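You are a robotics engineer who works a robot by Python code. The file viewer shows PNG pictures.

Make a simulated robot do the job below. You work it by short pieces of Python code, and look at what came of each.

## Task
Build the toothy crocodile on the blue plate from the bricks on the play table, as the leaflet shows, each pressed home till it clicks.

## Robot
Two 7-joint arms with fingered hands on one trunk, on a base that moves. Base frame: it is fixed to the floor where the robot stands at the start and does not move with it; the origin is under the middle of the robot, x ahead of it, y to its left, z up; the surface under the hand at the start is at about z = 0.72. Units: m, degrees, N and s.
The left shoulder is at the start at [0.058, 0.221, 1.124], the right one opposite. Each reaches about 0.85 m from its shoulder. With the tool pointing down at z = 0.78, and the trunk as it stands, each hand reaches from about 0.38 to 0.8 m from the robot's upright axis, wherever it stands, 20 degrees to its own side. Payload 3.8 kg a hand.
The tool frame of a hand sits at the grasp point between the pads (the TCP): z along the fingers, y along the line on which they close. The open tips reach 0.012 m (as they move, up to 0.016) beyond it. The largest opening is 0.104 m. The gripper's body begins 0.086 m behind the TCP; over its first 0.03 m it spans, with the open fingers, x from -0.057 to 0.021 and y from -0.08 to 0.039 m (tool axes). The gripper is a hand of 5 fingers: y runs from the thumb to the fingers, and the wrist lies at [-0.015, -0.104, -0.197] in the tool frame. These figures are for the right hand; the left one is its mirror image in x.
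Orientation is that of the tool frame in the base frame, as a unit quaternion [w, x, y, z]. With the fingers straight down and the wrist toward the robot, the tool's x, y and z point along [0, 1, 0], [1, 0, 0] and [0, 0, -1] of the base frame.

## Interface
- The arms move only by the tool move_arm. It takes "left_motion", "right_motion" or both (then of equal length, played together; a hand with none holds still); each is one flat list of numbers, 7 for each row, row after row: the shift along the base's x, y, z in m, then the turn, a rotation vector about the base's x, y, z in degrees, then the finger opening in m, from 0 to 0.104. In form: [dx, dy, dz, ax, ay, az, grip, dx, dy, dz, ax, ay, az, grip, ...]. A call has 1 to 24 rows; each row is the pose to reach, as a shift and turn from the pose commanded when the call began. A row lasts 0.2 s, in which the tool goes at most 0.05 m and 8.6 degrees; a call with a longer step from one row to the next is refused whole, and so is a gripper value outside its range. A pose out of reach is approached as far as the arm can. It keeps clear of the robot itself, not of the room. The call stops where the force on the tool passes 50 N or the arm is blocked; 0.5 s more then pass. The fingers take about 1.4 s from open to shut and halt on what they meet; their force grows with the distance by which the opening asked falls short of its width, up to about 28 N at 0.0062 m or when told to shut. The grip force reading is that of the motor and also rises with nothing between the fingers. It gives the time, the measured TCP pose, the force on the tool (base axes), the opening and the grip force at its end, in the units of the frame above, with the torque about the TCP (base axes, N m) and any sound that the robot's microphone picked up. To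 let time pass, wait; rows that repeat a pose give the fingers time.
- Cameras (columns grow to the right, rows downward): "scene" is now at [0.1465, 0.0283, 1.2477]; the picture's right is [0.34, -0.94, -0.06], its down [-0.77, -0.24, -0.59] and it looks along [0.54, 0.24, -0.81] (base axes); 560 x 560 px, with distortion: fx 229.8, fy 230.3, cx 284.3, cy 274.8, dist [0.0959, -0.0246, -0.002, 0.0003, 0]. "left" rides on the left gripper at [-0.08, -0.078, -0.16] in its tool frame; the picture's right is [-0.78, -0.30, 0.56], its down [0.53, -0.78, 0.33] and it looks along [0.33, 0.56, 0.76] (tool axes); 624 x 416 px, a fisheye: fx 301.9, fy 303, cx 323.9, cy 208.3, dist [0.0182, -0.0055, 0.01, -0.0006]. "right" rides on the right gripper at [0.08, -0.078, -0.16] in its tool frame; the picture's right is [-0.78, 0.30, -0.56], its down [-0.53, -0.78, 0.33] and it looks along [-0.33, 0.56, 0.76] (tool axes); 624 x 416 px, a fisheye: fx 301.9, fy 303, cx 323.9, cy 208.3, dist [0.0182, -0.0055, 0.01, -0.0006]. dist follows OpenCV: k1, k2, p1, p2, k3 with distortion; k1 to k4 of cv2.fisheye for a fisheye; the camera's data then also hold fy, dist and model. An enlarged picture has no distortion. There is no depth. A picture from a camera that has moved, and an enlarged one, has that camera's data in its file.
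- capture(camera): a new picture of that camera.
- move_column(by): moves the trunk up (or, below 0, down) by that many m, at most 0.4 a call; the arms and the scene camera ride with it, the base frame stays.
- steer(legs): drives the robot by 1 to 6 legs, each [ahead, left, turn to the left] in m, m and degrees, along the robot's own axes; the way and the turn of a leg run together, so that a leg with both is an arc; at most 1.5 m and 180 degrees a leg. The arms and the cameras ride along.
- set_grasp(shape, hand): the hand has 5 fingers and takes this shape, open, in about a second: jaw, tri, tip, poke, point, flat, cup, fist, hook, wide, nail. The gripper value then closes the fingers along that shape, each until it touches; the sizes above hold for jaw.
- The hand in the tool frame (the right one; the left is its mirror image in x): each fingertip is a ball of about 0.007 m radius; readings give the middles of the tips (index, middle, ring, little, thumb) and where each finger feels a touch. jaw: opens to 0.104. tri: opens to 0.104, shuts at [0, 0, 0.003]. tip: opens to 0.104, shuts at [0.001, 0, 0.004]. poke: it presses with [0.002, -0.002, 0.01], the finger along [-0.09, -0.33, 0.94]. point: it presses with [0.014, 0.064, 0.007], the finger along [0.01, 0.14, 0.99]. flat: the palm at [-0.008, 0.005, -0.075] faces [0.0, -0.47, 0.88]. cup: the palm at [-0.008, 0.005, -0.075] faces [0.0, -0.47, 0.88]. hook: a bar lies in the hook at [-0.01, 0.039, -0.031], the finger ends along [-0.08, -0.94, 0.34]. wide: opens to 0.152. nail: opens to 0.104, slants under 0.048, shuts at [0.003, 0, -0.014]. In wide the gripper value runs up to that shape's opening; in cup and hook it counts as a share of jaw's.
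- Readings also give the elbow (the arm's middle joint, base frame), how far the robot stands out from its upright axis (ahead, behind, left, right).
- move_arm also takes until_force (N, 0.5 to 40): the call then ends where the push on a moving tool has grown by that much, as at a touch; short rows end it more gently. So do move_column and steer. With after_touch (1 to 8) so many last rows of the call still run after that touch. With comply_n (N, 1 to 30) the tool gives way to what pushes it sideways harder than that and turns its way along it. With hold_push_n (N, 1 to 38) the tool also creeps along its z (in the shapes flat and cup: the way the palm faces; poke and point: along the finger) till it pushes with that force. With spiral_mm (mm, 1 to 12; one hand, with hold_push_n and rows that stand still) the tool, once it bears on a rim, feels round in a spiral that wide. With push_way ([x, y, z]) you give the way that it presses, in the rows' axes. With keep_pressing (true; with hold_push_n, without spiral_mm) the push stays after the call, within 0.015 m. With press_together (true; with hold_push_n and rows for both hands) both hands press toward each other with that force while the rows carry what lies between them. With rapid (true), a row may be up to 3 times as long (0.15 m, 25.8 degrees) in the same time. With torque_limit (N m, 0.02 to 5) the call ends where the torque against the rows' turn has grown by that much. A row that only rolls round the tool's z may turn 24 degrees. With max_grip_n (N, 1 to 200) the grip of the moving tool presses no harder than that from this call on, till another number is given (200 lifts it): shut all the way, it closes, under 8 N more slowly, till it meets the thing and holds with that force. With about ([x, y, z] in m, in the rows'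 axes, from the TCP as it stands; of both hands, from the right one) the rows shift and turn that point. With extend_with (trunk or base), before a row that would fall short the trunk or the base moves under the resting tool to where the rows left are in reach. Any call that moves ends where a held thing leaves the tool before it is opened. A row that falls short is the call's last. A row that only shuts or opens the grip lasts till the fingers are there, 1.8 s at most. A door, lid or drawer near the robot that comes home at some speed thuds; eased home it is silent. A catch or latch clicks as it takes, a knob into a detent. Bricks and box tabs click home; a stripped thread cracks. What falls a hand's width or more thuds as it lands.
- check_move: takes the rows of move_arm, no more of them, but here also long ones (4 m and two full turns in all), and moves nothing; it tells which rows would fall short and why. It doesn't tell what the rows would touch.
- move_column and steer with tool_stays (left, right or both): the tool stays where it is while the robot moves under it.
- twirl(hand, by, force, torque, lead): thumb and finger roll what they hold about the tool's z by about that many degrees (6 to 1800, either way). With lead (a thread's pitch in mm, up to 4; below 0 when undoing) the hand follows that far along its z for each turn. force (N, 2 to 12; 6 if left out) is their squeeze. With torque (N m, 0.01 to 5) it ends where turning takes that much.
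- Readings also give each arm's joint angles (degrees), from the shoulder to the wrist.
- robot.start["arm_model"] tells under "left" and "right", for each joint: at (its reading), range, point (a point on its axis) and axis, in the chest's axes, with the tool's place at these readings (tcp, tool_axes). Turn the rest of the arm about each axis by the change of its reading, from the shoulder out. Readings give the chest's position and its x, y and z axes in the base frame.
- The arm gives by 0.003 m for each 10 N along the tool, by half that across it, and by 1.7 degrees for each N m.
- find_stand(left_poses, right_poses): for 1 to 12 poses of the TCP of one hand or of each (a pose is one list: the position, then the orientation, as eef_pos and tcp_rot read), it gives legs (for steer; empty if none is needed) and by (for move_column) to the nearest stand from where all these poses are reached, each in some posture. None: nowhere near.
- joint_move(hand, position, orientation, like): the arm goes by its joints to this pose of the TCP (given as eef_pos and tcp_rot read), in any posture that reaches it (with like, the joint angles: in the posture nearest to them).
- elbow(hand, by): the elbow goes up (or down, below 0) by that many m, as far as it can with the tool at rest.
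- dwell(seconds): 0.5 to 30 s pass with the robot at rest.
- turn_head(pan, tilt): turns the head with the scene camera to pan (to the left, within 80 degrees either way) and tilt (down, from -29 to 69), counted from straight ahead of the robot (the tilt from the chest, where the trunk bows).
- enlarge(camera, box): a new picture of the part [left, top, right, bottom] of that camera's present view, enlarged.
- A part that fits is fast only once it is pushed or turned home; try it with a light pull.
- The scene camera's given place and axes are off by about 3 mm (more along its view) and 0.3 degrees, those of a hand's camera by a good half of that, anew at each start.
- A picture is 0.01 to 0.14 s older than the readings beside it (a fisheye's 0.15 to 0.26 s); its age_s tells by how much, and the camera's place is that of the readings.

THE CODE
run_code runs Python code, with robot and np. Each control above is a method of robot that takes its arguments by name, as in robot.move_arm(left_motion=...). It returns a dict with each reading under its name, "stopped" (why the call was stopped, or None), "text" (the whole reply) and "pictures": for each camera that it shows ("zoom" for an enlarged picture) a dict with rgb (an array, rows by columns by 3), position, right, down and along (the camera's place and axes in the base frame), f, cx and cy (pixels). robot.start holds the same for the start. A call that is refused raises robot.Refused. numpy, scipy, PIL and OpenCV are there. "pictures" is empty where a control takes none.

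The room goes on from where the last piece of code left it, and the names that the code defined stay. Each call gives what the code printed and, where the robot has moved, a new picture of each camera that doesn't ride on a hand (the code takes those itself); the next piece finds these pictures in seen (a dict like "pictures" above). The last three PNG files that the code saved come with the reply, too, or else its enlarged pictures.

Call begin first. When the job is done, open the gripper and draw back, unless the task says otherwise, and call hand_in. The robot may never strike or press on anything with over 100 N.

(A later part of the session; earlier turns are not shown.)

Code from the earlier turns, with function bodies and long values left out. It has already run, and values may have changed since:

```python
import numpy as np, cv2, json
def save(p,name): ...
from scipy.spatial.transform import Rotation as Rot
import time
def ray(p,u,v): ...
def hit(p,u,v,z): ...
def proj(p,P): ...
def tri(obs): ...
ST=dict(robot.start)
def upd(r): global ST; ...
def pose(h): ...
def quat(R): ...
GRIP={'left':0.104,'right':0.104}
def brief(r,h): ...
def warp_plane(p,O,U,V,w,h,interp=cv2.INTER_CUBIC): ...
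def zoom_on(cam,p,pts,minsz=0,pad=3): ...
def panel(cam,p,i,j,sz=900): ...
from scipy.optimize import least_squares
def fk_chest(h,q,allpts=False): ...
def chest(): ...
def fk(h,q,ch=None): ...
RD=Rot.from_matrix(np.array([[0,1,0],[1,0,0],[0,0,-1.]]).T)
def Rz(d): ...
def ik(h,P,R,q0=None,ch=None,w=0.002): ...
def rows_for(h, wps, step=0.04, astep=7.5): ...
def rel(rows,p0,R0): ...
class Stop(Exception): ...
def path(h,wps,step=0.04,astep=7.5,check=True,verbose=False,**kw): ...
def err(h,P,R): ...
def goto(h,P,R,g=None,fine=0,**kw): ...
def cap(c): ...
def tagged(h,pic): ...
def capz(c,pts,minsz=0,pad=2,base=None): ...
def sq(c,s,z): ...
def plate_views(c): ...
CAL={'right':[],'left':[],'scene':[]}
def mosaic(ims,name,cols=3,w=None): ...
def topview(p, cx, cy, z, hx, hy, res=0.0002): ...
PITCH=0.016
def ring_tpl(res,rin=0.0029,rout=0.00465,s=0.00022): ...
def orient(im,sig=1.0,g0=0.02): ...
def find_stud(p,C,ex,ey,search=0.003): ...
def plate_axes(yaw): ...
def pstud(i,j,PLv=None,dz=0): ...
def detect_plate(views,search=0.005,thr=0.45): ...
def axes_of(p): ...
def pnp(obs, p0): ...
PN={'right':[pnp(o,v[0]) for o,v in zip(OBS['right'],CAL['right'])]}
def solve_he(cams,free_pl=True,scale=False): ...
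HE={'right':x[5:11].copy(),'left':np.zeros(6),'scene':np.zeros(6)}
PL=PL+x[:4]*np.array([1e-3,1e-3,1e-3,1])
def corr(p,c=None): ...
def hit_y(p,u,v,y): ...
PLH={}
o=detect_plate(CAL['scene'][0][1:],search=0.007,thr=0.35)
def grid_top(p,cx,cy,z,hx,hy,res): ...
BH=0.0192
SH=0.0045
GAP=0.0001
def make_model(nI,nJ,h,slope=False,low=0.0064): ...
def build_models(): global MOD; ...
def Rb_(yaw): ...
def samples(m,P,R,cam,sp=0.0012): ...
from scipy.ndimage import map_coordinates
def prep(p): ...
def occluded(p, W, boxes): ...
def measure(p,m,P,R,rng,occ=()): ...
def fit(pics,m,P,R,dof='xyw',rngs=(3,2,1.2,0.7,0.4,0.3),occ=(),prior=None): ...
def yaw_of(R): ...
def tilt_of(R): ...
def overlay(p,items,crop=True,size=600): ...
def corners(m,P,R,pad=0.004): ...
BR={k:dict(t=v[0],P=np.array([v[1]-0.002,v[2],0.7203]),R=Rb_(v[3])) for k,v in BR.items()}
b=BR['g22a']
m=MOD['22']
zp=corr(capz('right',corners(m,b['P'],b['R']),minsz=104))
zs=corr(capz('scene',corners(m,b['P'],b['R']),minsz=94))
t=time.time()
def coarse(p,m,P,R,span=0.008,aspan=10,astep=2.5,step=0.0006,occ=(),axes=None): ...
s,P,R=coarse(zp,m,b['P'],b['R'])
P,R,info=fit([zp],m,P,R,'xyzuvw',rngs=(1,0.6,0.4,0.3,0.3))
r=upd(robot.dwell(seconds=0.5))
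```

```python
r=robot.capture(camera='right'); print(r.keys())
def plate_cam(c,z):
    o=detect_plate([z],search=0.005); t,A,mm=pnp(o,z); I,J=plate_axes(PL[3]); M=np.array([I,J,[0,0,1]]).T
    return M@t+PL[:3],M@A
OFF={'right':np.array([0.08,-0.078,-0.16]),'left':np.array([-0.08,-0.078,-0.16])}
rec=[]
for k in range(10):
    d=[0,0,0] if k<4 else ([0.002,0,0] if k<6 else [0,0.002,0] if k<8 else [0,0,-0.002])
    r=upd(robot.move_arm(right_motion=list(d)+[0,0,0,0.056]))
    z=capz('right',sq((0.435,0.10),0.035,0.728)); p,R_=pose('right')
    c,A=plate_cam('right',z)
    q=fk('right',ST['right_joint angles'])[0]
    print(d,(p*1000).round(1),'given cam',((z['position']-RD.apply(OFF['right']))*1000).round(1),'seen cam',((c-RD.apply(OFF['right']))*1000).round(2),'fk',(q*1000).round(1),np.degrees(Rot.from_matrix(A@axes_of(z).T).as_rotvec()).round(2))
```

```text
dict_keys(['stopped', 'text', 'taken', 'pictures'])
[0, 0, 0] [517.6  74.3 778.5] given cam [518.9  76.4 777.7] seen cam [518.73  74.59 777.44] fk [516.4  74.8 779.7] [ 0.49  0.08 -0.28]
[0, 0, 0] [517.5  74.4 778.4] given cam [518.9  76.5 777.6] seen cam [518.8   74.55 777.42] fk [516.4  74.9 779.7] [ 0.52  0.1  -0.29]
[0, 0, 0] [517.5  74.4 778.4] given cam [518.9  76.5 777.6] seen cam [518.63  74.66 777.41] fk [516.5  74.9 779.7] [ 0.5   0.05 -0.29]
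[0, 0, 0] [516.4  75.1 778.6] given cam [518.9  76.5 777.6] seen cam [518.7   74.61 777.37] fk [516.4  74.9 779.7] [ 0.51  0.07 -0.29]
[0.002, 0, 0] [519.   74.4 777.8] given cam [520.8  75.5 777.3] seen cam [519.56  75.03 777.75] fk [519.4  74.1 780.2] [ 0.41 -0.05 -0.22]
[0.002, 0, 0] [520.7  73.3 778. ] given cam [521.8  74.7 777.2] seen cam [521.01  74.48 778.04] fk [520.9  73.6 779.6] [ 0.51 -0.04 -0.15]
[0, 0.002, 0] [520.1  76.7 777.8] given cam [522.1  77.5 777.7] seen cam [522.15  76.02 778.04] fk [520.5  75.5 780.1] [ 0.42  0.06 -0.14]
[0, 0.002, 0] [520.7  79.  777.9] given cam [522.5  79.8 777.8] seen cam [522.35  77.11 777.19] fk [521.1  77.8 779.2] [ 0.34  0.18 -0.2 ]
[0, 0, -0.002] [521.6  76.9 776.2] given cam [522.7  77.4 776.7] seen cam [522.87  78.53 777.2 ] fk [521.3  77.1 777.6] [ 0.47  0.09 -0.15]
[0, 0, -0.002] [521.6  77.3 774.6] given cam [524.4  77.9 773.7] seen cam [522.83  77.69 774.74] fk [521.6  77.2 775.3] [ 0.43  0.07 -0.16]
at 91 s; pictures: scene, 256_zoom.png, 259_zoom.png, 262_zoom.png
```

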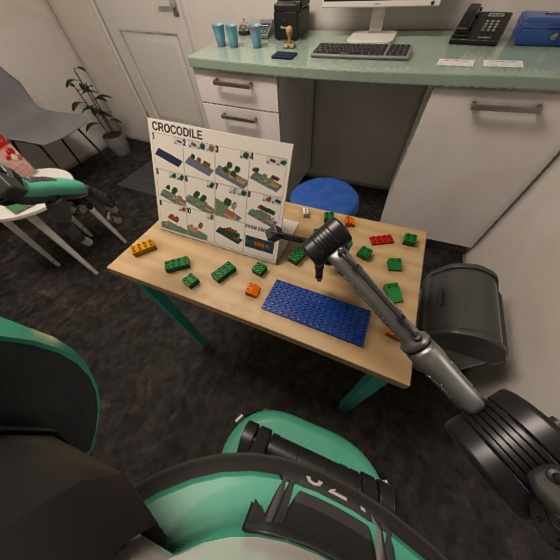

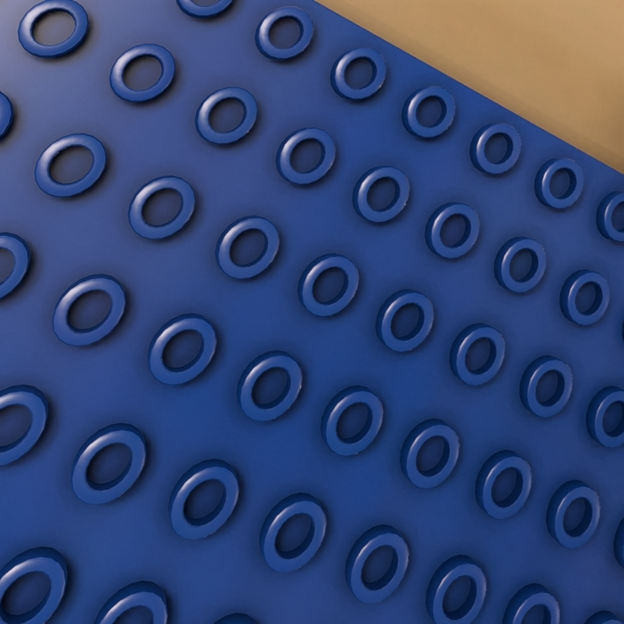

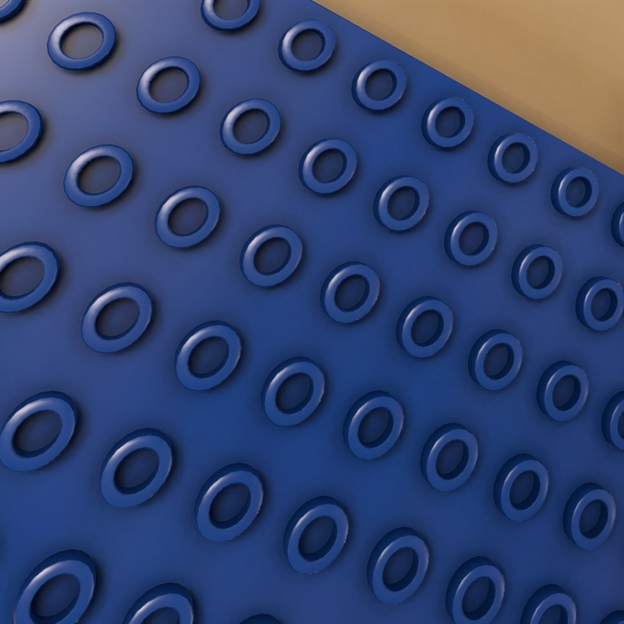

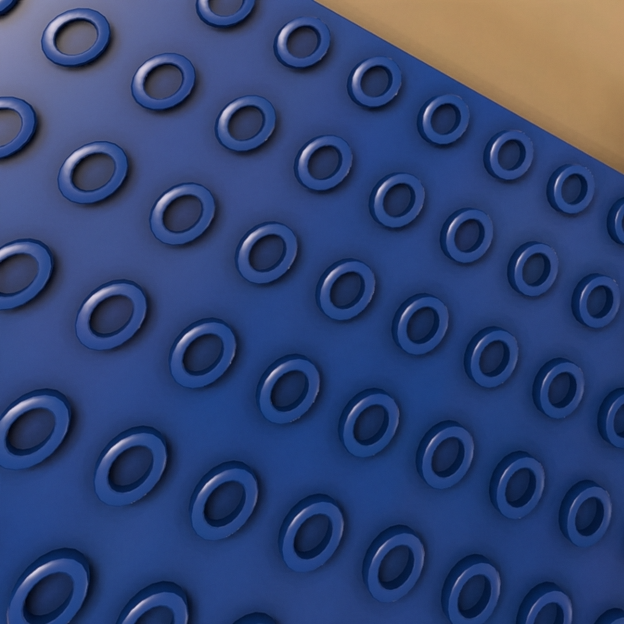

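```python
ZT=0.7203
PL[2]=0.7313
def solve_he2(c):
    def f(x,show=False):
        pl=PL+np.array([x[0]*1e-3,x[1]*1e-3,0,x[2]]); I,J=plate_axes(pl[3]); M=np.array([I,J,[0,0,1]]).T; res=[]; he=x[3:]
        for (t,A,_),v in zip(PN[c],CAL[c]):
            An=axes_of(v[0]); pos=v[0]['position']+An@he[:3]*1e-3; Ac=An@Rot.from_rotvec(np.radians(he[3:])).as_matrix()
            Mp=Ac@A.T; o=pos-Mp@t; e=np.r_[(o-pl[:3])*1000,np.degrees(Rot.from_matrix(Mp@M.T).as_rotvec())]
            res+=list(e[:3]/0.5)+list(e[3:]/0.12)
        return np.array(res+list(he[:3]/2.0)+list(he[3:]/0.2))
    s=least_squares(f,np.zeros(9)); return s.x,s.cost
for c in('right','left'):
    x,cost=solve_he2(c); print(c,x.round(2),cost); HE[c]=x[3:].copy(); PLH[c]=PL+np.array([x[0]*1e-3,x[1]*1e-3,0,x[2]])
PL=(PLH['right']+PLH['left'])/2; print(PL)
t,A,_=pnp(detect_plate(CAL['scene'][0][1:],search=0.007,thr=0.35) if False else o,CAL['scene'][0][0]); I,J=plate_axes(PL[3]); M=np.array([I,J,[0,0,1]]).T
p=CAL['scene'][0][0]; An=axes_of(p)
HE['scene']=np.r_[An.T@(M@t+PL[:3]-p['position'])*1000,np.degrees(Rot.from_matrix(An.T@M@A).as_rotvec())]; print(HE['scene'])
CMD={h:pose(h) for h in('left','right')}
def sync(h,k=1.0):
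    p,R=pose(h); c,C=CMD[h]
    CMD[h]=(c+k*(p-c),Rot.from_rotvec(k*(R*C.inv()).as_rotvec())*C)
def rows_for(h,wps,step=0.04,astep=7.5):
    out=[]; pp,Rp=CMD[h]
    for P,R,g in wps:
        P=np.array(P,float); rv=(R*Rp.inv()).as_rotvec()
        n=max(1,int(np.ceil(max(np.linalg.norm(P-pp)/step,np.degrees(np.linalg.norm(rv))/astep)-1e-6)))
        for i in range(1,n+1): out.append((pp+(P-pp)*i/n,Rot.from_rotvec(rv*i/n)*Rp,g))
        pp,Rp=P,R
    return out
def path(h,wps,step=0.04,astep=7.5,check=True,verbose=False,blend=0.0,**kw):
    wps=[(w[0],w[1],w[2] if len(w)>2 and w[2] is not None else GRIP[h]) for w in wps]
    rows=rows_for(h,wps,step,astep)
    while rows:
        ch=rows[:24]; rows=rows[24:]; f=rel(ch,*CMD[h])
        if check:
            t=robot.check_move(**{h+'_motion':f})['text']
            if not t.startswith('every row'): raise Stop(t)
        r=upd(robot.move_arm(**{h+'_motion':f},**kw)); GRIP[h]=ch[-1][2]; CMD[h]=(ch[-1][0],ch[-1][1])
        if r['stopped'] or 'hold_push_n' in kw:
            sync(h)
            if 'until_force' not in kw and 'hold_push_n' not in kw: print('STOPPED',r['text']); raise Stop(r['stopped'])
            break
        e,a=err(h,*CMD[h])
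        if np.linalg.norm(e)>0.004 or np.linalg.norm(a)>2: print('off the commanded pose by',e.round(4),a.round(1))
        if blend: sync(h,blend)
    if verbose: brief(r,h)
    return r
def goto(h,P,R,g=None,**kw):
    kw.setdefault('blend',0.35); return path(h,[(P,R,g)],**kw)
def nudge(h,d=(0,0,0),rv=(0,0,0),g=None,about=None,**kw):
    c,C=CMD[h]; dR=Rot.from_rotvec(np.radians(rv)); P=c+np.array(d,float)
    if about is not None: P=P+(about-c)-dR.apply(about-c)
    kw.setdefault('check',False); return path(h,[(P,dR*C,g)],**kw)
def settle(s=0.5): return upd(robot.dwell(seconds=s))
def tips(h,rad=0.0095):
    p,R=pose(h); return [('ball',p+R.apply(t),rad) for t in ST[h+'_fingertips']]
def look_brick(c,name,span=0.008,aspan=10,dof='xyzw',occ=(),show=None):
    b=BR[name]; m=MOD[b['t']]
    z=corr(capz(c,corners(m,b['P'],b['R'],0.004+span),minsz=104 if c!='scene' else 94))
    s,P,R=coarse(z,m,b['P'],b['R'],span,aspan,occ=occ)
    P,R,info=fit([z],m,P,R,dof,rngs=(1.5,1.0,0.7,0.5,0.3),occ=occ)
    print(name,c,'coarse %.2f'%s,'P',(P*1000).round(1),'yaw %.1f'%yaw_of(R),'tilt',tilt_of(R).round(1),'inl',info['inl'],'med',info['med'])
    return P,R,info,z
for b in BR.values(): b['P'][2]=ZT
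b=BR['g22a']
goto('right',b['P']+[0,0,0.055],Rz(yaw_of(b['R']))*RD,g=0.052); settle()
P,R,info,z=look_brick('right','g22a',occ=tips('right')); ims=[overlay(z,[(MOD['22'],P,R)])]
b.update(P=np.r_[P[:2],ZT],R=R)
goto('right',b['P']+[0,0,0.0178],Rz(yaw_of(b['R']))*RD,g=0.052,step=0.01,verbose=True); settle()
P,R,info,z=look_brick('right','g22a',occ=tips('right')); ims.append(overlay(z,[(MOD['22'],P,R)]))
def tool_from_cam(h,z):
    # tool pose that belongs to the (corrected) picture
    he=HE[h]; A=axes_of(z); An=A@Rot.from_rotvec(np.radians(he[3:])).as_matrix().T; pos=z['position']-An@he[:3]*1e-3
    Rt=Rot.from_matrix(An@CAMAX[h].T); return pos-Rt.apply(OFF[h]),Rt
CAMAX={}
for h in('right','left'):
    CAMAX[h]=Rot.from_matrix([v[0]['tcp'][1].as_matrix().T@axes_of(v[0]) for v in CAL[h]]).mean().as_matrix()
    print(h,CAMAX[h].T.round(3),np.mean([v[0]['tcp'][1].inv().apply(v[0]['position']-v[0]['tcp'][0]) for v in CAL[h]],0).round(4))
tp,tR=tool_from_cam('right',z); print('brick in tool',(tR.inv().apply(P-tp)*1000).round(1))
mosaic(ims,'m.png')
```

```text
right [-0.18  0.   -0.    1.12 -1.66 -2.18 -0.19 -0.15  0.16] 21.747572801081876
left [-2.15 -0.86  0.17  0.28 -0.6   0.33 -0.15  0.13  0.03] 14.39230916633928
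[ 0.42257833  0.06860806  0.7313     -4.29924695]
[ 2.71551843 -5.20582748  1.30545756 -0.10509171  0.46527506 -0.07925513]
g22a right coarse 0.73 P [641.6 -19.7 718.7] yaw -21.4 tilt [0. 0.] inl 0.96 med 0.046
right pos [0.6408, -0.0203, 0.737] rot [-0.001, 0.828, 0.561, -0.002] F [0.1, 0.2, 0.1] M [-0.02, 0.0, 0.0] open 0.0521 gf 0.2 stopped None t 94.3
g22a right coarse 0.72 P [640.9 -20.  719.1] yaw -21.4 tilt [0. 0.] inl 0.96 med 0.049
right [[-0.776  0.296 -0.557]
 [-0.535 -0.777  0.332]
 [-0.334  0.556  0.761]] [ 0.0796 -0.0768 -0.1596]
left [[-0.776 -0.296  0.557]
 [ 0.535 -0.776  0.333]
 [ 0.334  0.556  0.761]] [-0.0803 -0.0771 -0.1598]
brick in tool [-1.3 -2.3 18. ]
at 95 s; pictures: scene, m.png
```

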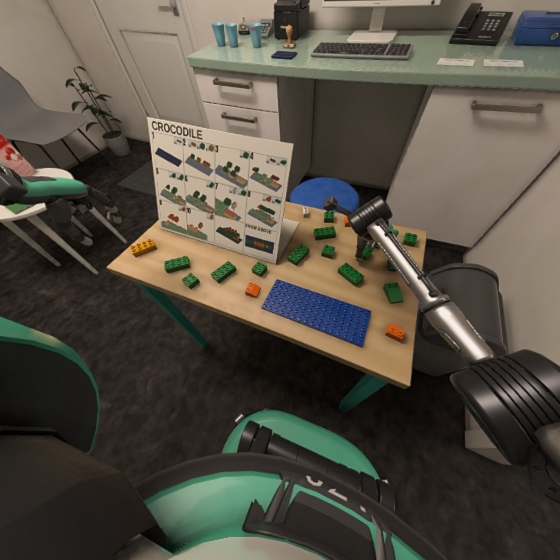

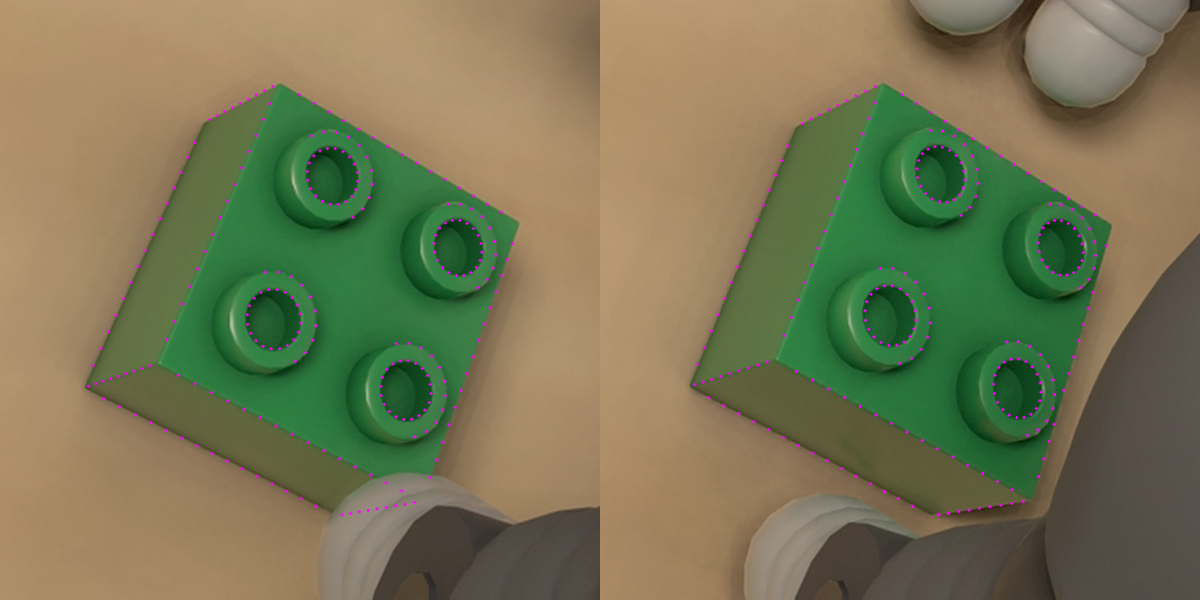

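```python
OFF={'right':np.array([0.080,-0.077,-0.1597]),'left':np.array([-0.080,-0.077,-0.1597])}
tp,tR=tool_from_cam('right',z); e=P-tp; print(e)
nudge('right',[e[0],e[1],0])
r=nudge('right',g=0.036); r=nudge('right',g=0.0); brief(r,'right'); print(r['right_fingertips'],r.get('right_touch'))
r=settle(); brief(r,'right')
HELD={}
def inhand(h,name,guess=None,span=0.004,aspan=6,verbose=True):
    m=MOD[BR[name]['t']]; base=corr(tagged(h,cap(h))); tp,tR=tool_from_cam(h,base)
    gp,gR=guess or HELD[h][1:]
    P,R=tp+tR.apply(gp),tR*gR
    z=corr(capz(h,corners(m,P,R,0.008),minsz=104,base=base)); tp,tR=tool_from_cam(h,z); P,R=tp+tR.apply(gp),tR*gR
    occ=tips(h)
    s,P,R=coarse(z,m,P,R,span,aspan,astep=2,occ=occ)
    P,R,info=fit([z],m,P,R,'xyzuvw',rngs=(1.5,1.2,0.9,0.7,0.5,0.4,0.3,0.3),occ=occ)
    gp,gR=tR.inv().apply(P-tp),tR.inv()*R; HELD[h]=(name,gp,gR)
    if verbose: print('in hand',name,'coarse %.2f'%s,(gp*1000).round(2),'rot',np.degrees((RD*gR*Rb_(round(yaw_of(RD*gR)/90)*90).inv()).as_rotvec()).round(2),'inl',info['inl'],'med',info['med'],'world',(P*1000).round(1))
    return P,R,info,z
P1,R1,info,z1=inhand('right','g22a',(tR.inv().apply([0,0,e[2]]),tR.inv()*R))
nudge('right',[0,0,0.03],step=0.008,verbose=True); r=settle(); print(r['right_fingertips'],r.get('right_touch'))
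P2,R2,info,z2=inhand('right','g22a')
mosaic([overlay(z1,[(MOD['22'],P1,R1)]),overlay(z2,[(MOD['22'],P2,R2)])],'m.png')
```

```text
[-0.00173883 -0.00077779 -0.01830171]
right pos [0.6397, -0.0197, 0.7365] rot [-0.001, 0.828, 0.561, -0.002] F [-0.5, 0.2, 0.8] M [0.01, -0.01, -0.02] open 0.0255 gf 28.2 stopped None t 97.5
[[0.009, 0.0196, 0.0039], [-0.0093, 0.0199, 0.0036], [-0.0249, -0.0073, -0.0585], [-0.0361, -0.0084, -0.0636], [-0.0009, -0.0213, 0.003]] [[0.0091, 0.0159, 0.0034], [-0.0086, 0.0156, 0.0036], None, None, [0.0003, -0.0154, 0.0032]]
right pos [0.6397, -0.0197, 0.7365] rot [-0.001, 0.828, 0.561, -0.002] F [-0.3, 0.8, 0.7] M [-0.01, 0.01, -0.01] open 0.0228 gf 28.2 stopped None t 98.0
in hand g22a coarse 0.63 [ 0.07  1.5  16.97] rot [-0.85  0.37 -1.63] inl 0.9 med 0.048 world [640.8 -19.7 719.5]
right pos [0.6392, -0.0204, 0.7675] rot [-0.001, 0.827, 0.562, -0.001] F [-0.8, 0.5, 0.6] M [0.01, -0.01, -0.01] open 0.0228 gf 27.9 stopped None t 99.2
[[0.009, 0.0196, 0.0039], [-0.0102, 0.0193, 0.0034], [-0.0248, -0.0044, -0.0652], [-0.0377, -0.0062, -0.0701], [-0.0003, -0.0199, 0.0032]] [[0.0088, 0.0164, 0.0037], [-0.0099, 0.0159, 0.0037], None, None, [-0.0003, -0.0159, 0.0035]]
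in hand g22a coarse 0.61 [-0.29  1.9  17.37] rot [-0.77  0.14 -1.19] inl 0.88 med 0.042 world [640.3 -21.6 750.4]
at 100 s; pictures: scene, m.png
```

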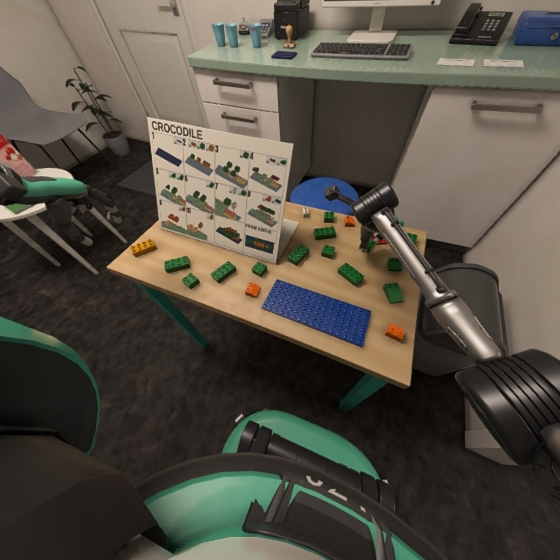

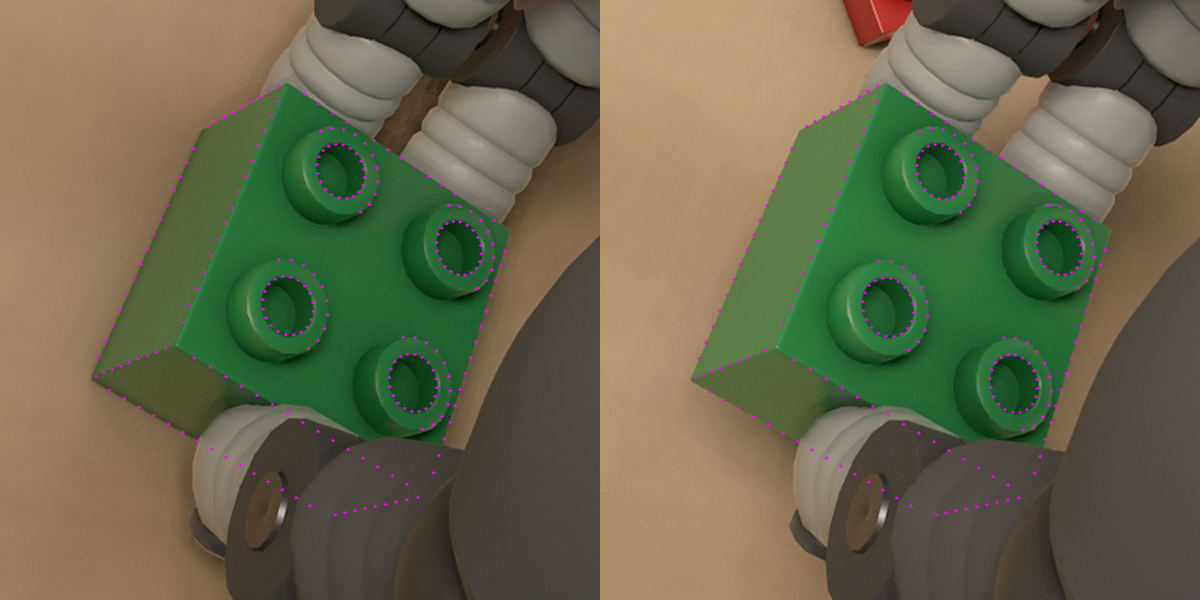

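```python
PLACED=[]  # (name,ic,jc,zb,yawoff)
def slot(s,pl=None):
    pl=PL if pl is None else pl
    return pstud(s[1],s[2],pl,dz=-SH+s[3]),Rb_(pl[3]+s[4])
def world_boxes(pl=None): return [slot(s,pl)+(MOD[BR[s[0]]['t']],) for s in PLACED]
def all_studs():
    top={(i,j):0.0 for i in range(16) for j in range(6)}
    for s in PLACED:
        m=MOD[BR[s[0]]['t']]; Rr=Rz(s[4])
        for a in range(m['nI']):
            for b_ in range(m['nJ']):
                v=Rr.apply([a-(m['nI']-1)/2,b_-(m['nJ']-1)/2,0]); top[(int(round(s[1]+v[0])),int(round(s[2]+v[1])))]=None
        for st in m['studs']:
            v=Rr.apply(st)/PITCH; top[(int(round(s[1]+v[0])),int(round(s[2]+v[1])))]=s[3]+m['h']
    return [(i,j,z) for (i,j),z in top.items() if z is not None]
def locate(c,s,extra_occ=(),search=0.004,verbose=True,pics=None,centres=None):
    # pose of the plate frame in the camera frame, from studs round slot s
    I,J=plate_axes(PL[3]); occ=world_boxes()+list(extra_occ); obs=[]
    if pics is None:
        base=corr(tagged(c,cap(c))); pics=[]
        for ic in (centres or sorted(set([np.clip(s[1]-3.5,2,13),np.clip(s[1]+1.5,2,13)]))):
            C=pstud(ic,2.5,dz=s[3]*0.4); z=corr(capz(c,[C+a*0.04*I+b_*0.045*J for a in(-1,1) for b_ in(-1,1)],base=base,minsz=104))
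            if z is not None: pics.append(z)
    for p in pics:
        A=axes_of(p)
        for i,j,zz in all_studs():
            C=pstud(i,j,dz=zz)
            if occluded(p,np.array([C+0.004*d for d in(I,-I,J,-J)]),occ).any(): continue
            f=find_stud(p,C,I,J,search)
            if f and f[1]>0.55:
                d=f[0]-p['position']; obs.append((i,j,zz,A.T@d/np.linalg.norm(d)))
    X=np.array([[(o[0]-7.5)*PITCH,(o[1]-2.5)*PITCH,o[2]] for o in obs]); D=np.array([o[3] for o in obs])
    p=pics[0]; A=axes_of(p); t0=A.T@(PL[:3]-p['position']); M0=A.T@Rb_(PL[3]).as_matrix()
    def f(x):
        V=X@(M0@Rot.from_rotvec(x[3:]).as_matrix()).T+t0+x[:3]; n=np.linalg.norm(V,axis=1,keepdims=True)
        return np.r_[((V/n-D)*n*1000).ravel(),np.degrees(x[3:5])*0.1]
    x=np.zeros(6)
    for fs in(1.0,0.3,0.08): x=least_squares(f,x,loss='cauchy',f_scale=fs,x_scale=[1e-3]*3+[1e-2]*3).x
    r=np.linalg.norm(f(x)[:-2].reshape(-1,3),axis=1); t=t0+x[:3]; M=M0@Rot.from_rotvec(x[3:]).as_matrix()
    Pw=p['position']+A@t; Rw=Rot.from_matrix(A@M)
    if verbose: print('plate by',c,(Pw*1000).round(1),'yaw %.2f'%yaw_of(Rw),'tilt',tilt_of(Rw).round(2),'n',int((r<0.25).sum()),'/',len(r),'med %.3f'%np.median(r))
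    return dict(t=t,M=M,P=Pw,R=Rw,pics=pics,obs=obs,r=r,n=int((r<0.25).sum()))
def slot_err(h,s,verbose=True):
    P,R,info,z=inhand(h,s[0],verbose=verbose); m=MOD[BR[s[0]]['t']]
    L=locate(h,s,[(P,R,m)]+tips(h,0.012),verbose=verbose)
    A=axes_of(z); pb=L['M'].T@(A.T@(P-z['position'])-L['t']); Rb2=Rot.from_matrix(L['M'].T@A.T@R.as_matrix())
    e=pb-np.array([(s[1]-7.5)*PITCH,(s[2]-2.5)*PITCH,s[3]-SH]); a=np.degrees((Rb2*Rz(s[4]).inv()).as_rotvec())
    print('  offset from slot I,J,up mm',(e*1000).round(2),'rot',a.round(2),'inl',info['inl'],'n',L['n'])
    return dict(e=e,a=a,P=P,R=R,z=z,L=L,info=info)
def hand_for(h,s,up):
    P,R=slot(s); _,gp,gR=HELD[h]; tR=R*gR.inv(); return P+[0,0,up]-tR.apply(gp),tR
s=('g22a',3.5,2.5,0.0,0)
P,R=hand_for('right',s,0.012)
c,C=CMD['right']
path('right',[(np.r_[c[:2],0.80],C),(np.r_[P[:2],0.80],R)],blend=0.3)
goto('right',P,R,step=0.015,verbose=True); settle()
E=slot_err('right',s); print(ST['right_joint angles'])
mosaic([overlay(E['z'],[(MOD['22'],E['P'],E['R'])],crop=False)]+E['L']['pics'],'m.png')
```

```text
right pos [0.4249, 0.1336, 0.7562] rot [-0.001, 0.727, 0.687, 0.005] F [0.0, 0.2, -0.2] M [0.0, 0.01, -0.01] open 0.0229 gf 28.9 stopped None t 102.8
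in hand g22a coarse 0.61 [-0.35  1.72 16.89] rot [-0.77  0.17 -1.81] inl 0.89 med 0.032 world [427.8 133.4 739.8]
plate by right [423.4  69.6 731.6] yaw -4.35 tilt [-0.11  0.07] n 38 / 38 med 0.024
  offset from slot I,J,up mm [ 0.03 -0.46 12.84] rot [-0.11 -0.1  -0.65] inl 0.89 n 38
[45.3, -0.5, -71.6, 94.9, -2.0, -96.3, 74.3]
at 103 s; pictures: scene, m.png
```

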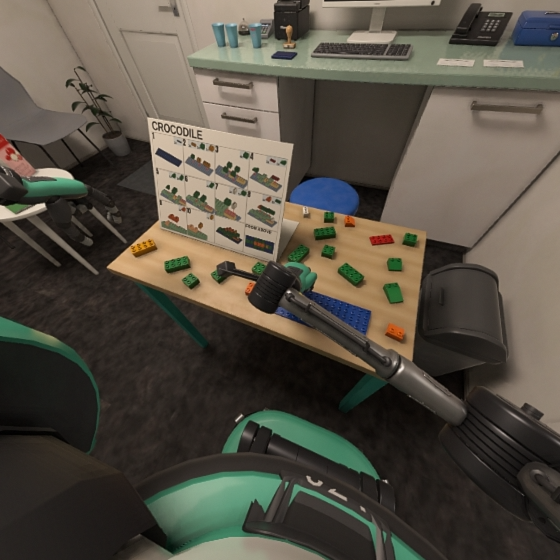

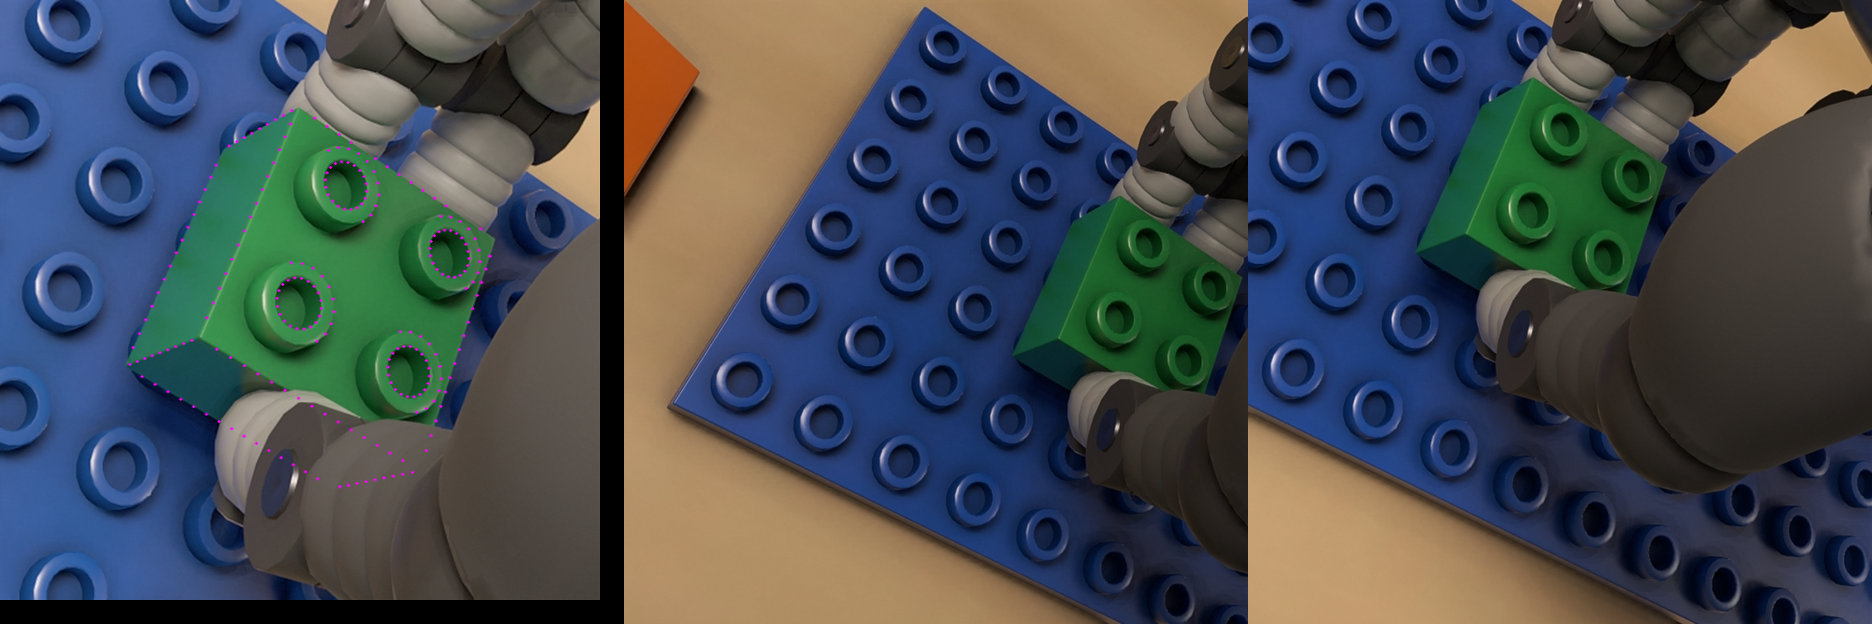

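```python
def correct(h,E,up,gain=1.0,**kw):
    Rp=Rb_(PL[3]); e=E['e'].copy(); d=-gain*e; d[2]=up-e[2]
    c,C=CMD[h]
    return nudge(h,Rp.apply(d),Rp.apply(-gain*E['a']),about=c+C.apply(HELD[h][1]),**kw)
correct('right',E,0.007); settle(); E=slot_err('right',s)
correct('right',E,0.0065); settle(); E=slot_err('right',s)
r=nudge('right',[0,0,-0.008],step=0.0007,until_force=4.0); brief(r,'right'); print(r['text'].split('\n')[-1]); r=settle(); brief(r,'right')
E=slot_err('right',s)
mosaic([overlay(E['z'],[(MOD['22'],E['P'],E['R'])],crop=False)],'m.png')
```

```text
in hand g22a coarse 0.64 [-0.09  1.6  16.95] rot [0.17 0.31 2.55] inl 0.94 med 0.025 world [425.8 133.2 733.8]
plate by right [421.7  69.9 731.7] yaw -4.43 tilt [-0.12 -0.05] n 39 / 39 med 0.026
  offset from slot I,J,up mm [ 0.6  -0.75  6.51] rot [-0.11  1.1   4.46] inl 0.94 n 39
in hand g22a coarse 0.64 [ 0.55  1.79 17.28] rot [0.18 0.13 0.66] inl 0.92 med 0.031 world [428.7 135.  732.8]
plate by right [423.6  69.9 731.1] yaw -4.43 tilt [-0.13  0.09] n 36 / 36 med 0.027
  offset from slot I,J,up mm [-1.34  0.03  6.29] rot [ 0.52  0.04 -1.96] inl 0.92 n 36
right pos [0.4265, 0.1343, 0.7478] rot [0.007, 0.749, 0.663, 0.003] F [1.0, 0.4, 0.7] M [0.01, 0.04, 0.0] open 0.0226 gf 28.0 stopped stopped in row 10 (right hand): the force on the tool changed by as much as was asked; the commanded pose now lies on the row's line, as far along as the tool got t 108.1
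stopped in row 10 (right hand): the force on the tool changed by as much as was asked; the commanded pose now lies on the row's line, as far along as the tool got
right pos [0.4265, 0.1343, 0.7478] rot [0.007, 0.749, 0.662, 0.003] F [-0.2, 0.3, 1.1] M [0.03, 0.04, 0.03] open 0.0226 gf 27.6 stopped None t 108.6
in hand g22a coarse 0.59 [ 0.64  1.5  16.84] rot [-0.65 -0.14 -4.01] inl 0.9 med 0.035 world [428.9 133.4 729.3]
plate by right [423.2  68.  730.8] yaw -4.45 tilt [-0.1   0.13] n 35 / 35 med 0.030
  offset from slot I,J,up mm [-1.65  0.58  3.11] rot [ 0.7  -0.76 -6.62] inl 0.9 n 35
at 109 s; pictures: scene, m.png
```

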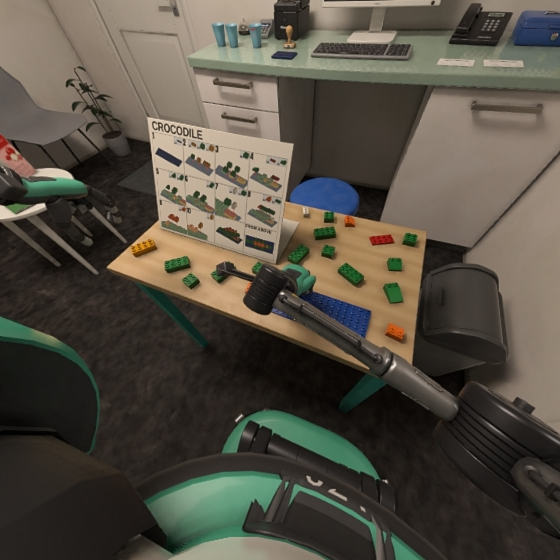

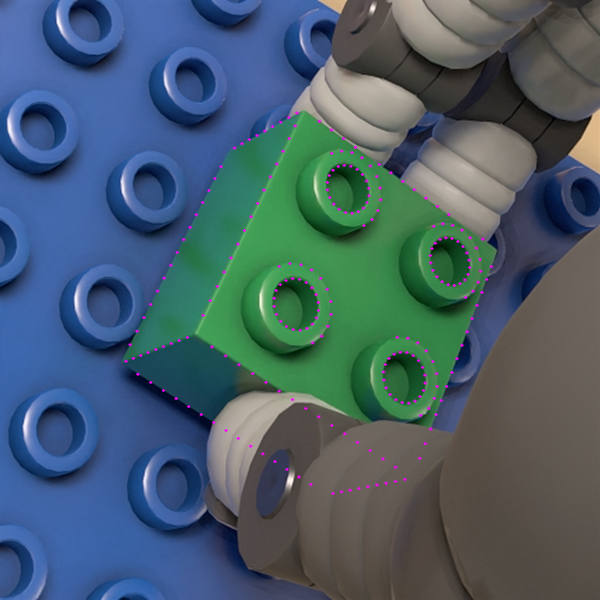

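```python
nudge('right',[0,0,0.006],step=0.002)
def watch(n=6,dt=0.5):
    for k in range(n):
        r=settle(dt); inhand('right','g22a',aspan=8); print('    ',r['clock'],r['right_opening'],r['right_grasp_force'],[r['right_fingertips'][i] for i in(0,1,4)])
watch(6)
print('15N'); nudge('right',max_grip_n=15); watch(6)
```

```text
in hand g22a coarse 0.62 [-0.2   1.55 16.98] rot [-0.78 -0.15 -1.99] inl 0.92 med 0.034 world [428.5 134.4 734.9]
     110.1 0.0224 27.8 [[0.0082, 0.0197, 0.0037], [-0.0105, 0.0186, 0.0038], [-0.0009, -0.021, 0.0033]]
in hand g22a coarse 0.62 [-0.2   1.51 16.94] rot [-0.76 -0.12 -2.01] inl 0.9 med 0.031 world [428.5 133.6 736.6]
     110.6 0.0224 28.2 [[0.0082, 0.0197, 0.0037], [-0.0105, 0.0186, 0.0038], [-0.0009, -0.021, 0.0033]]
in hand g22a coarse 0.63 [-0.2   1.51 16.93] rot [-0.77 -0.12 -2.01] inl 0.9 med 0.03 world [428.5 133.7 736.7]
     111.1 0.0224 27.7 [[0.0082, 0.0197, 0.0037], [-0.0105, 0.0186, 0.0038], [-0.0009, -0.021, 0.0033]]
in hand g22a coarse 0.63 [-0.2   1.52 16.94] rot [-0.76 -0.12 -2.01] inl 0.9 med 0.032 world [428.5 133.7 736.7]
     111.6 0.0224 28.0 [[0.0082, 0.0197, 0.0037], [-0.0105, 0.0186, 0.0038], [-0.0008, -0.0211, 0.0031]]
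in hand g22a coarse 0.65 [-1.3   1.66 16.87] rot [-0.69  0.36  1.45] inl 0.91 med 0.031 world [428.5 132.5 736.8]
     112.1 0.0224 28.1 [[0.0082, 0.0197, 0.0037], [-0.0101, 0.0199, 0.0049], [-0.0025, -0.0204, 0.0026]]
in hand g22a coarse 0.63 [-1.4   1.83 17.16] rot [-0.65  0.4   1.67] inl 0.9 med 0.03 world [428.6 132.4 736.4]
     112.6 0.0225 28.1 [[0.0082, 0.0197, 0.0037], [-0.0101, 0.0199, 0.0049], [-0.0022, -0.0201, 0.0033]]
15N
in hand g22a coarse 0.60 [-0.11  1.35 17.02] rot [0.43 0.36 1.54] inl 0.92 med 0.029 world [428.3 133.7 736.5]
     113.8 0.0245 15.6 [[0.0076, 0.0209, 0.003], [-0.0079, 0.0193, 0.0042], [-0.0016, -0.0204, 0.002]]
in hand g22a coarse 0.61 [ 0.29  1.29 16.97] rot [ 0.16  0.48 -0.78] inl 0.9 med 0.031 world [428.3 134.1 736.6]
     114.3 0.0248 14.6 [[0.0076, 0.0209, 0.003], [-0.0087, 0.0198, 0.0039], [-0.0004, -0.0212, 0.0033]]
in hand g22a coarse 0.64 [ 0.32  1.36 17.11] rot [ 0.18  0.49 -0.63] inl 0.9 med 0.032 world [428.4 134.1 736.4]
     114.8 0.0248 15.2 [[0.0076, 0.0209, 0.003], [-0.0087, 0.0198, 0.0039], [-0.0004, -0.0212, 0.0033]]
in hand g22a coarse 0.63 [ 0.32  1.37 17.12] rot [ 0.19  0.49 -0.63] inl 0.91 med 0.032 world [428.4 134.1 736.4]
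     115.3 0.0248 15.4 [[0.0076, 0.0209, 0.003], [-0.0087, 0.0198, 0.0039], [-0.0004, -0.0212, 0.0033]]
in hand g22a coarse 0.63 [ 0.32  1.37 17.12] rot [ 0.18  0.49 -0.63] inl 0.91 med 0.031 world [428.4 134.1 736.4]
     115.8 0.0248 14.9 [[0.0076, 0.0209, 0.003], [-0.0087, 0.0198, 0.0039], [-0.0004, -0.0212, 0.0033]]
in hand g22a coarse 0.63 [ 0.32  1.37 17.12] rot [ 0.18  0.49 -0.63] inl 0.91 med 0.032 world [428.4 134.1 736.4]
     116.3 0.0248 14.8 [[0.0076, 0.0209, 0.003], [-0.0087, 0.0198, 0.0039], [-0.0004, -0.0212, 0.0033]]
at 116 s; pictures: scene, 350_zoom.png, 353_zoom.png, 356_zoom.png
```

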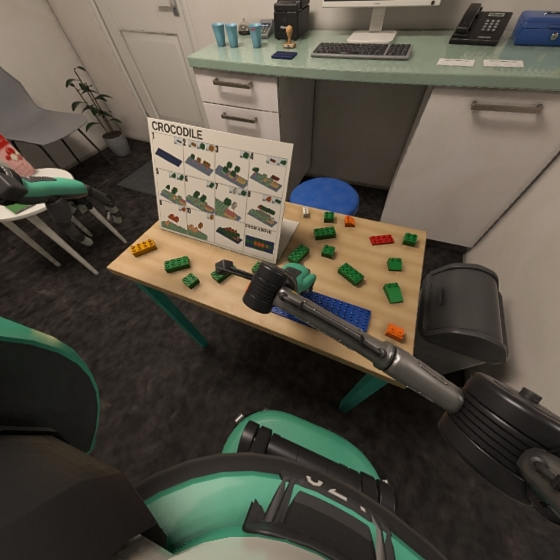

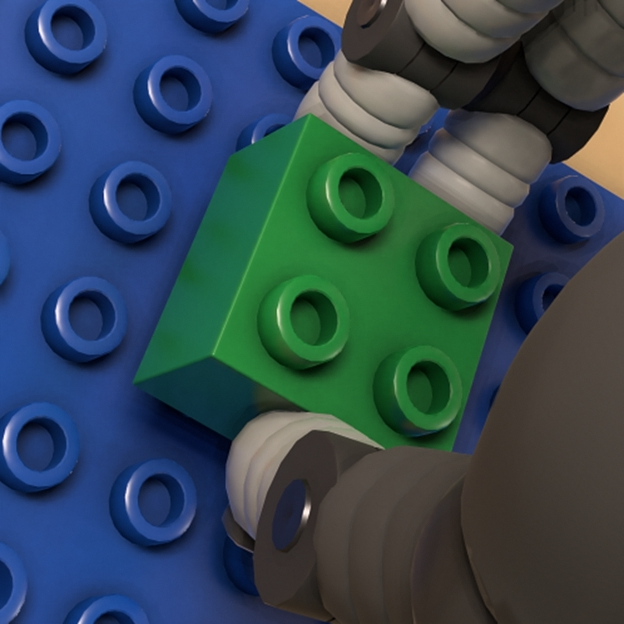

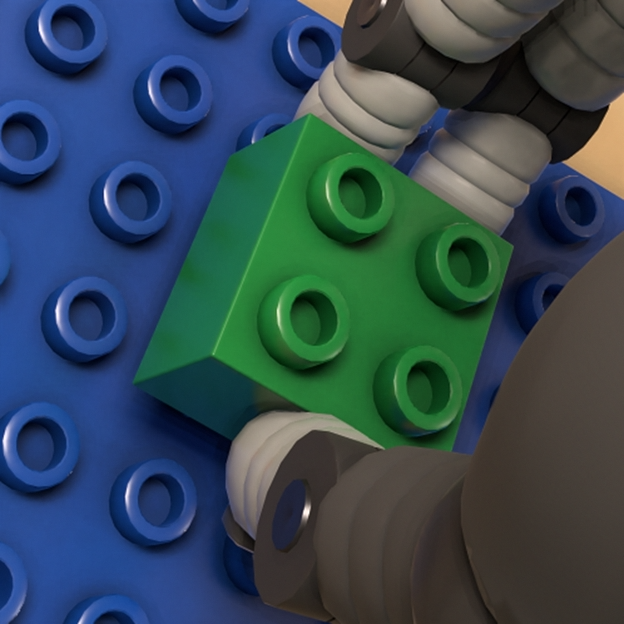

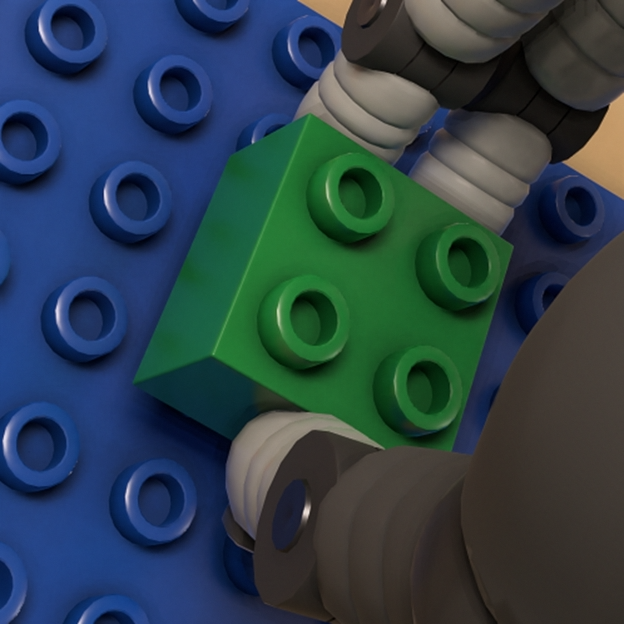

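```python
E=slot_err('right',s)
correct('right',E,0.0075); settle(); E=slot_err('right',s)
correct('right',E,0.0062,gain=0.8); settle(); E=slot_err('right',s)
mosaic([overlay(E['z'],[(MOD['22'],E['P'],E['R'])],crop=False)],'m.png')
```

```text
in hand g22a coarse 0.63 [ 0.32  1.36 17.11] rot [ 0.18  0.49 -0.63] inl 0.9 med 0.032 world [428.4 134.1 736.4]
plate by right [423.2  69.2 732.2] yaw -4.38 tilt [-0.02  0.09] n 36 / 36 med 0.022
  offset from slot I,J,up mm [-1.13  0.18  8.8 ] rot [ 0.17  0.07 -3.22] inl 0.9 n 36
in hand g22a coarse 0.64 [ 0.32  1.37 17.13] rot [ 0.18  0.52 -0.63] inl 0.91 med 0.034 world [427.7 133.2 734.2]
plate by right [422.8  69.4 731. ] yaw -4.35 tilt [-0.04 -0.01] n 36 / 36 med 0.020
  offset from slot I,J,up mm [-0.01  0.01  7.73] rot [-0.14 -0.1   0.09] inl 0.91 n 36
in hand g22a coarse 0.64 [ 0.32  1.37 17.11] rot [ 0.17  0.5  -0.62] inl 0.9 med 0.034 world [428.9 133.1 733. ]
plate by right [423.8  69.3 731.4] yaw -4.38 tilt [0.01 0.1 ] n 36 / 36 med 0.035
  offset from slot I,J,up mm [-0.02  0.19  6.23] rot [-0.09 -0.06  0.11] inl 0.9 n 36
at 118 s; pictures: scene, m.png
```

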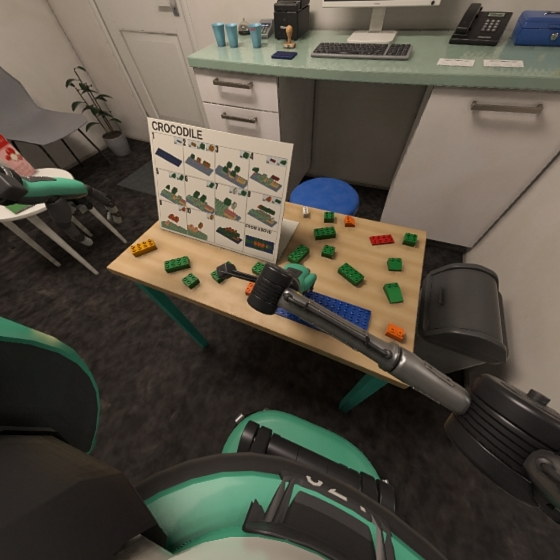

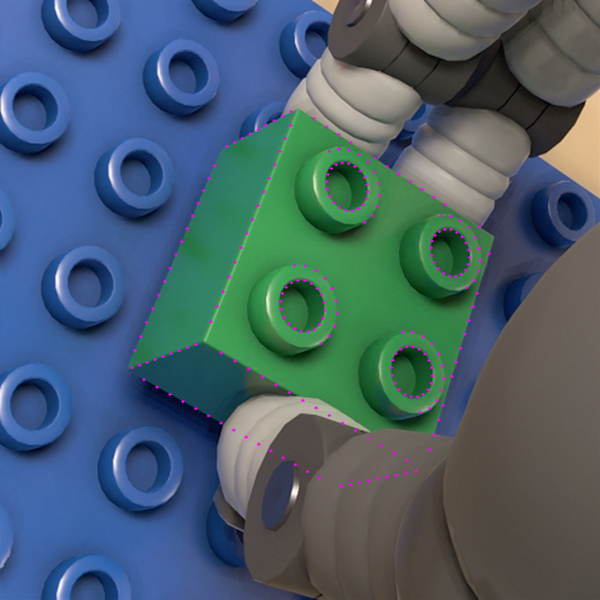

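```python
KNOWN=set(robot.start.keys())
def extra(r):
    return [l for l in r['text'].split('\n') if not any(l.startswith(k+':') for k in KNOWN) and 'allow a turn' not in l]
r=nudge('right',[0,0,-0.008],step=0.0007,until_force=4.0); brief(r,'right'); print(extra(r)); r=settle(); brief(r,'right')
E=slot_err('right',s)
if np.abs(E['e'][:2]).max()<0.001:
    r=nudge('right',[0,0,-0.008],step=0.0007,until_force=12.0); brief(r,'right'); print(extra(r)); r=settle(); brief(r,'right'); print(extra(r))
    E=slot_err('right',s)
mosaic([overlay(E['z'],[(MOD['22'],E['P'],E['R'])],crop=False)],'m.png')
```

```text
right pos [0.4263, 0.1316, 0.7461] rot [0.005, 0.729, 0.684, 0.001] F [-0.1, 0.4, 1.9] M [-0.01, -0.04, 0.0] open 0.0252 gf 15.2 stopped stopped in row 10 (right hand): the force on the tool changed by as much as was asked; the commanded pose now lies on the row's line, as far along as the tool got t 120.7
['right_touch: [[0.007, 0.0145, 0.0035], [-0.009, 0.0155, 0.0045], -, -, [-0.0002, -0.0156, 0.0033]]', "stopped in row 10 (right hand): the force on the tool changed by as much as was asked; the commanded pose now lies on the row's line, as far along as the tool got"]
right pos [0.4262, 0.1316, 0.7461] rot [0.005, 0.729, 0.684, 0.001] F [0.1, -1.1, 1.3] M [-0.02, -0.01, -0.02] open 0.0252 gf 15.1 stopped None t 121.2
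in hand g22a coarse 0.60 [ 0.23  1.34 16.91] rot [ 0.18  0.15 -0.62] inl 0.9 med 0.033 world [427.8 132.8 729.6]
plate by right [423.   69.4 731.4] yaw -4.32 tilt [-0.06  0.04] n 36 / 36 med 0.026
  offset from slot I,J,up mm [0.38 0.05 2.81] rot [ 0.23 -0.08  0.08] inl 0.9 n 36
right pos [0.4269, 0.1347, 0.7471] rot [0.005, 0.73, 0.684, 0.004] F [0.1, 0.8, 3.0] M [-0.01, -0.03, 0.01] open 0.0267 gf 15.0 stopped stopped in row 12 (right hand): the force on the tool changed by as much as was asked; the commanded pose now lies on the row's line, as far along as the tool got t 124.3
['right_touch: [[0.0087, 0.0156, 0.004], [-0.0095, 0.0146, 0.0044], -, -, [-0.0018, -0.0177, 0.0024]]', "stopped in row 12 (right hand): the force on the tool changed by as much as was asked; the commanded pose now lies on the row's line, as far along as the tool got"]
right pos [0.4267, 0.1342, 0.7471] rot [0.006, 0.73, 0.684, 0.004] F [0.5, -1.3, 3.5] M [-0.03, 0.0, 0.0] open 0.0256 gf 15.0 stopped None t 124.8
['left_mean force: [0.17, 0.12, 0.13]', 'right_mean force: [0.51, -0.77, 3.25]', 'right_touch: [[0.0079, 0.0151, 0.0039], [-0.0082, 0.0153, 0.004], -, -, [0.0006, -0.0168, 0.0031]]']
in hand g22a coarse 0.61 [ 0.28  1.01 16.4 ] rot [-0.32  0.22 -0.51] inl 0.9 med 0.031 world [427.9 132.8 730.5]
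plate by right [423.3  69.2 731.9] yaw -4.41 tilt [-0.04 -0.06] n 36 / 36 med 0.030
  offset from slot I,J,up mm [ 0.29 -0.26  2.99] rot [ 0.56 -0.36  0.19] inl 0.9 n 36
at 125 s; pictures: scene, m.png
```

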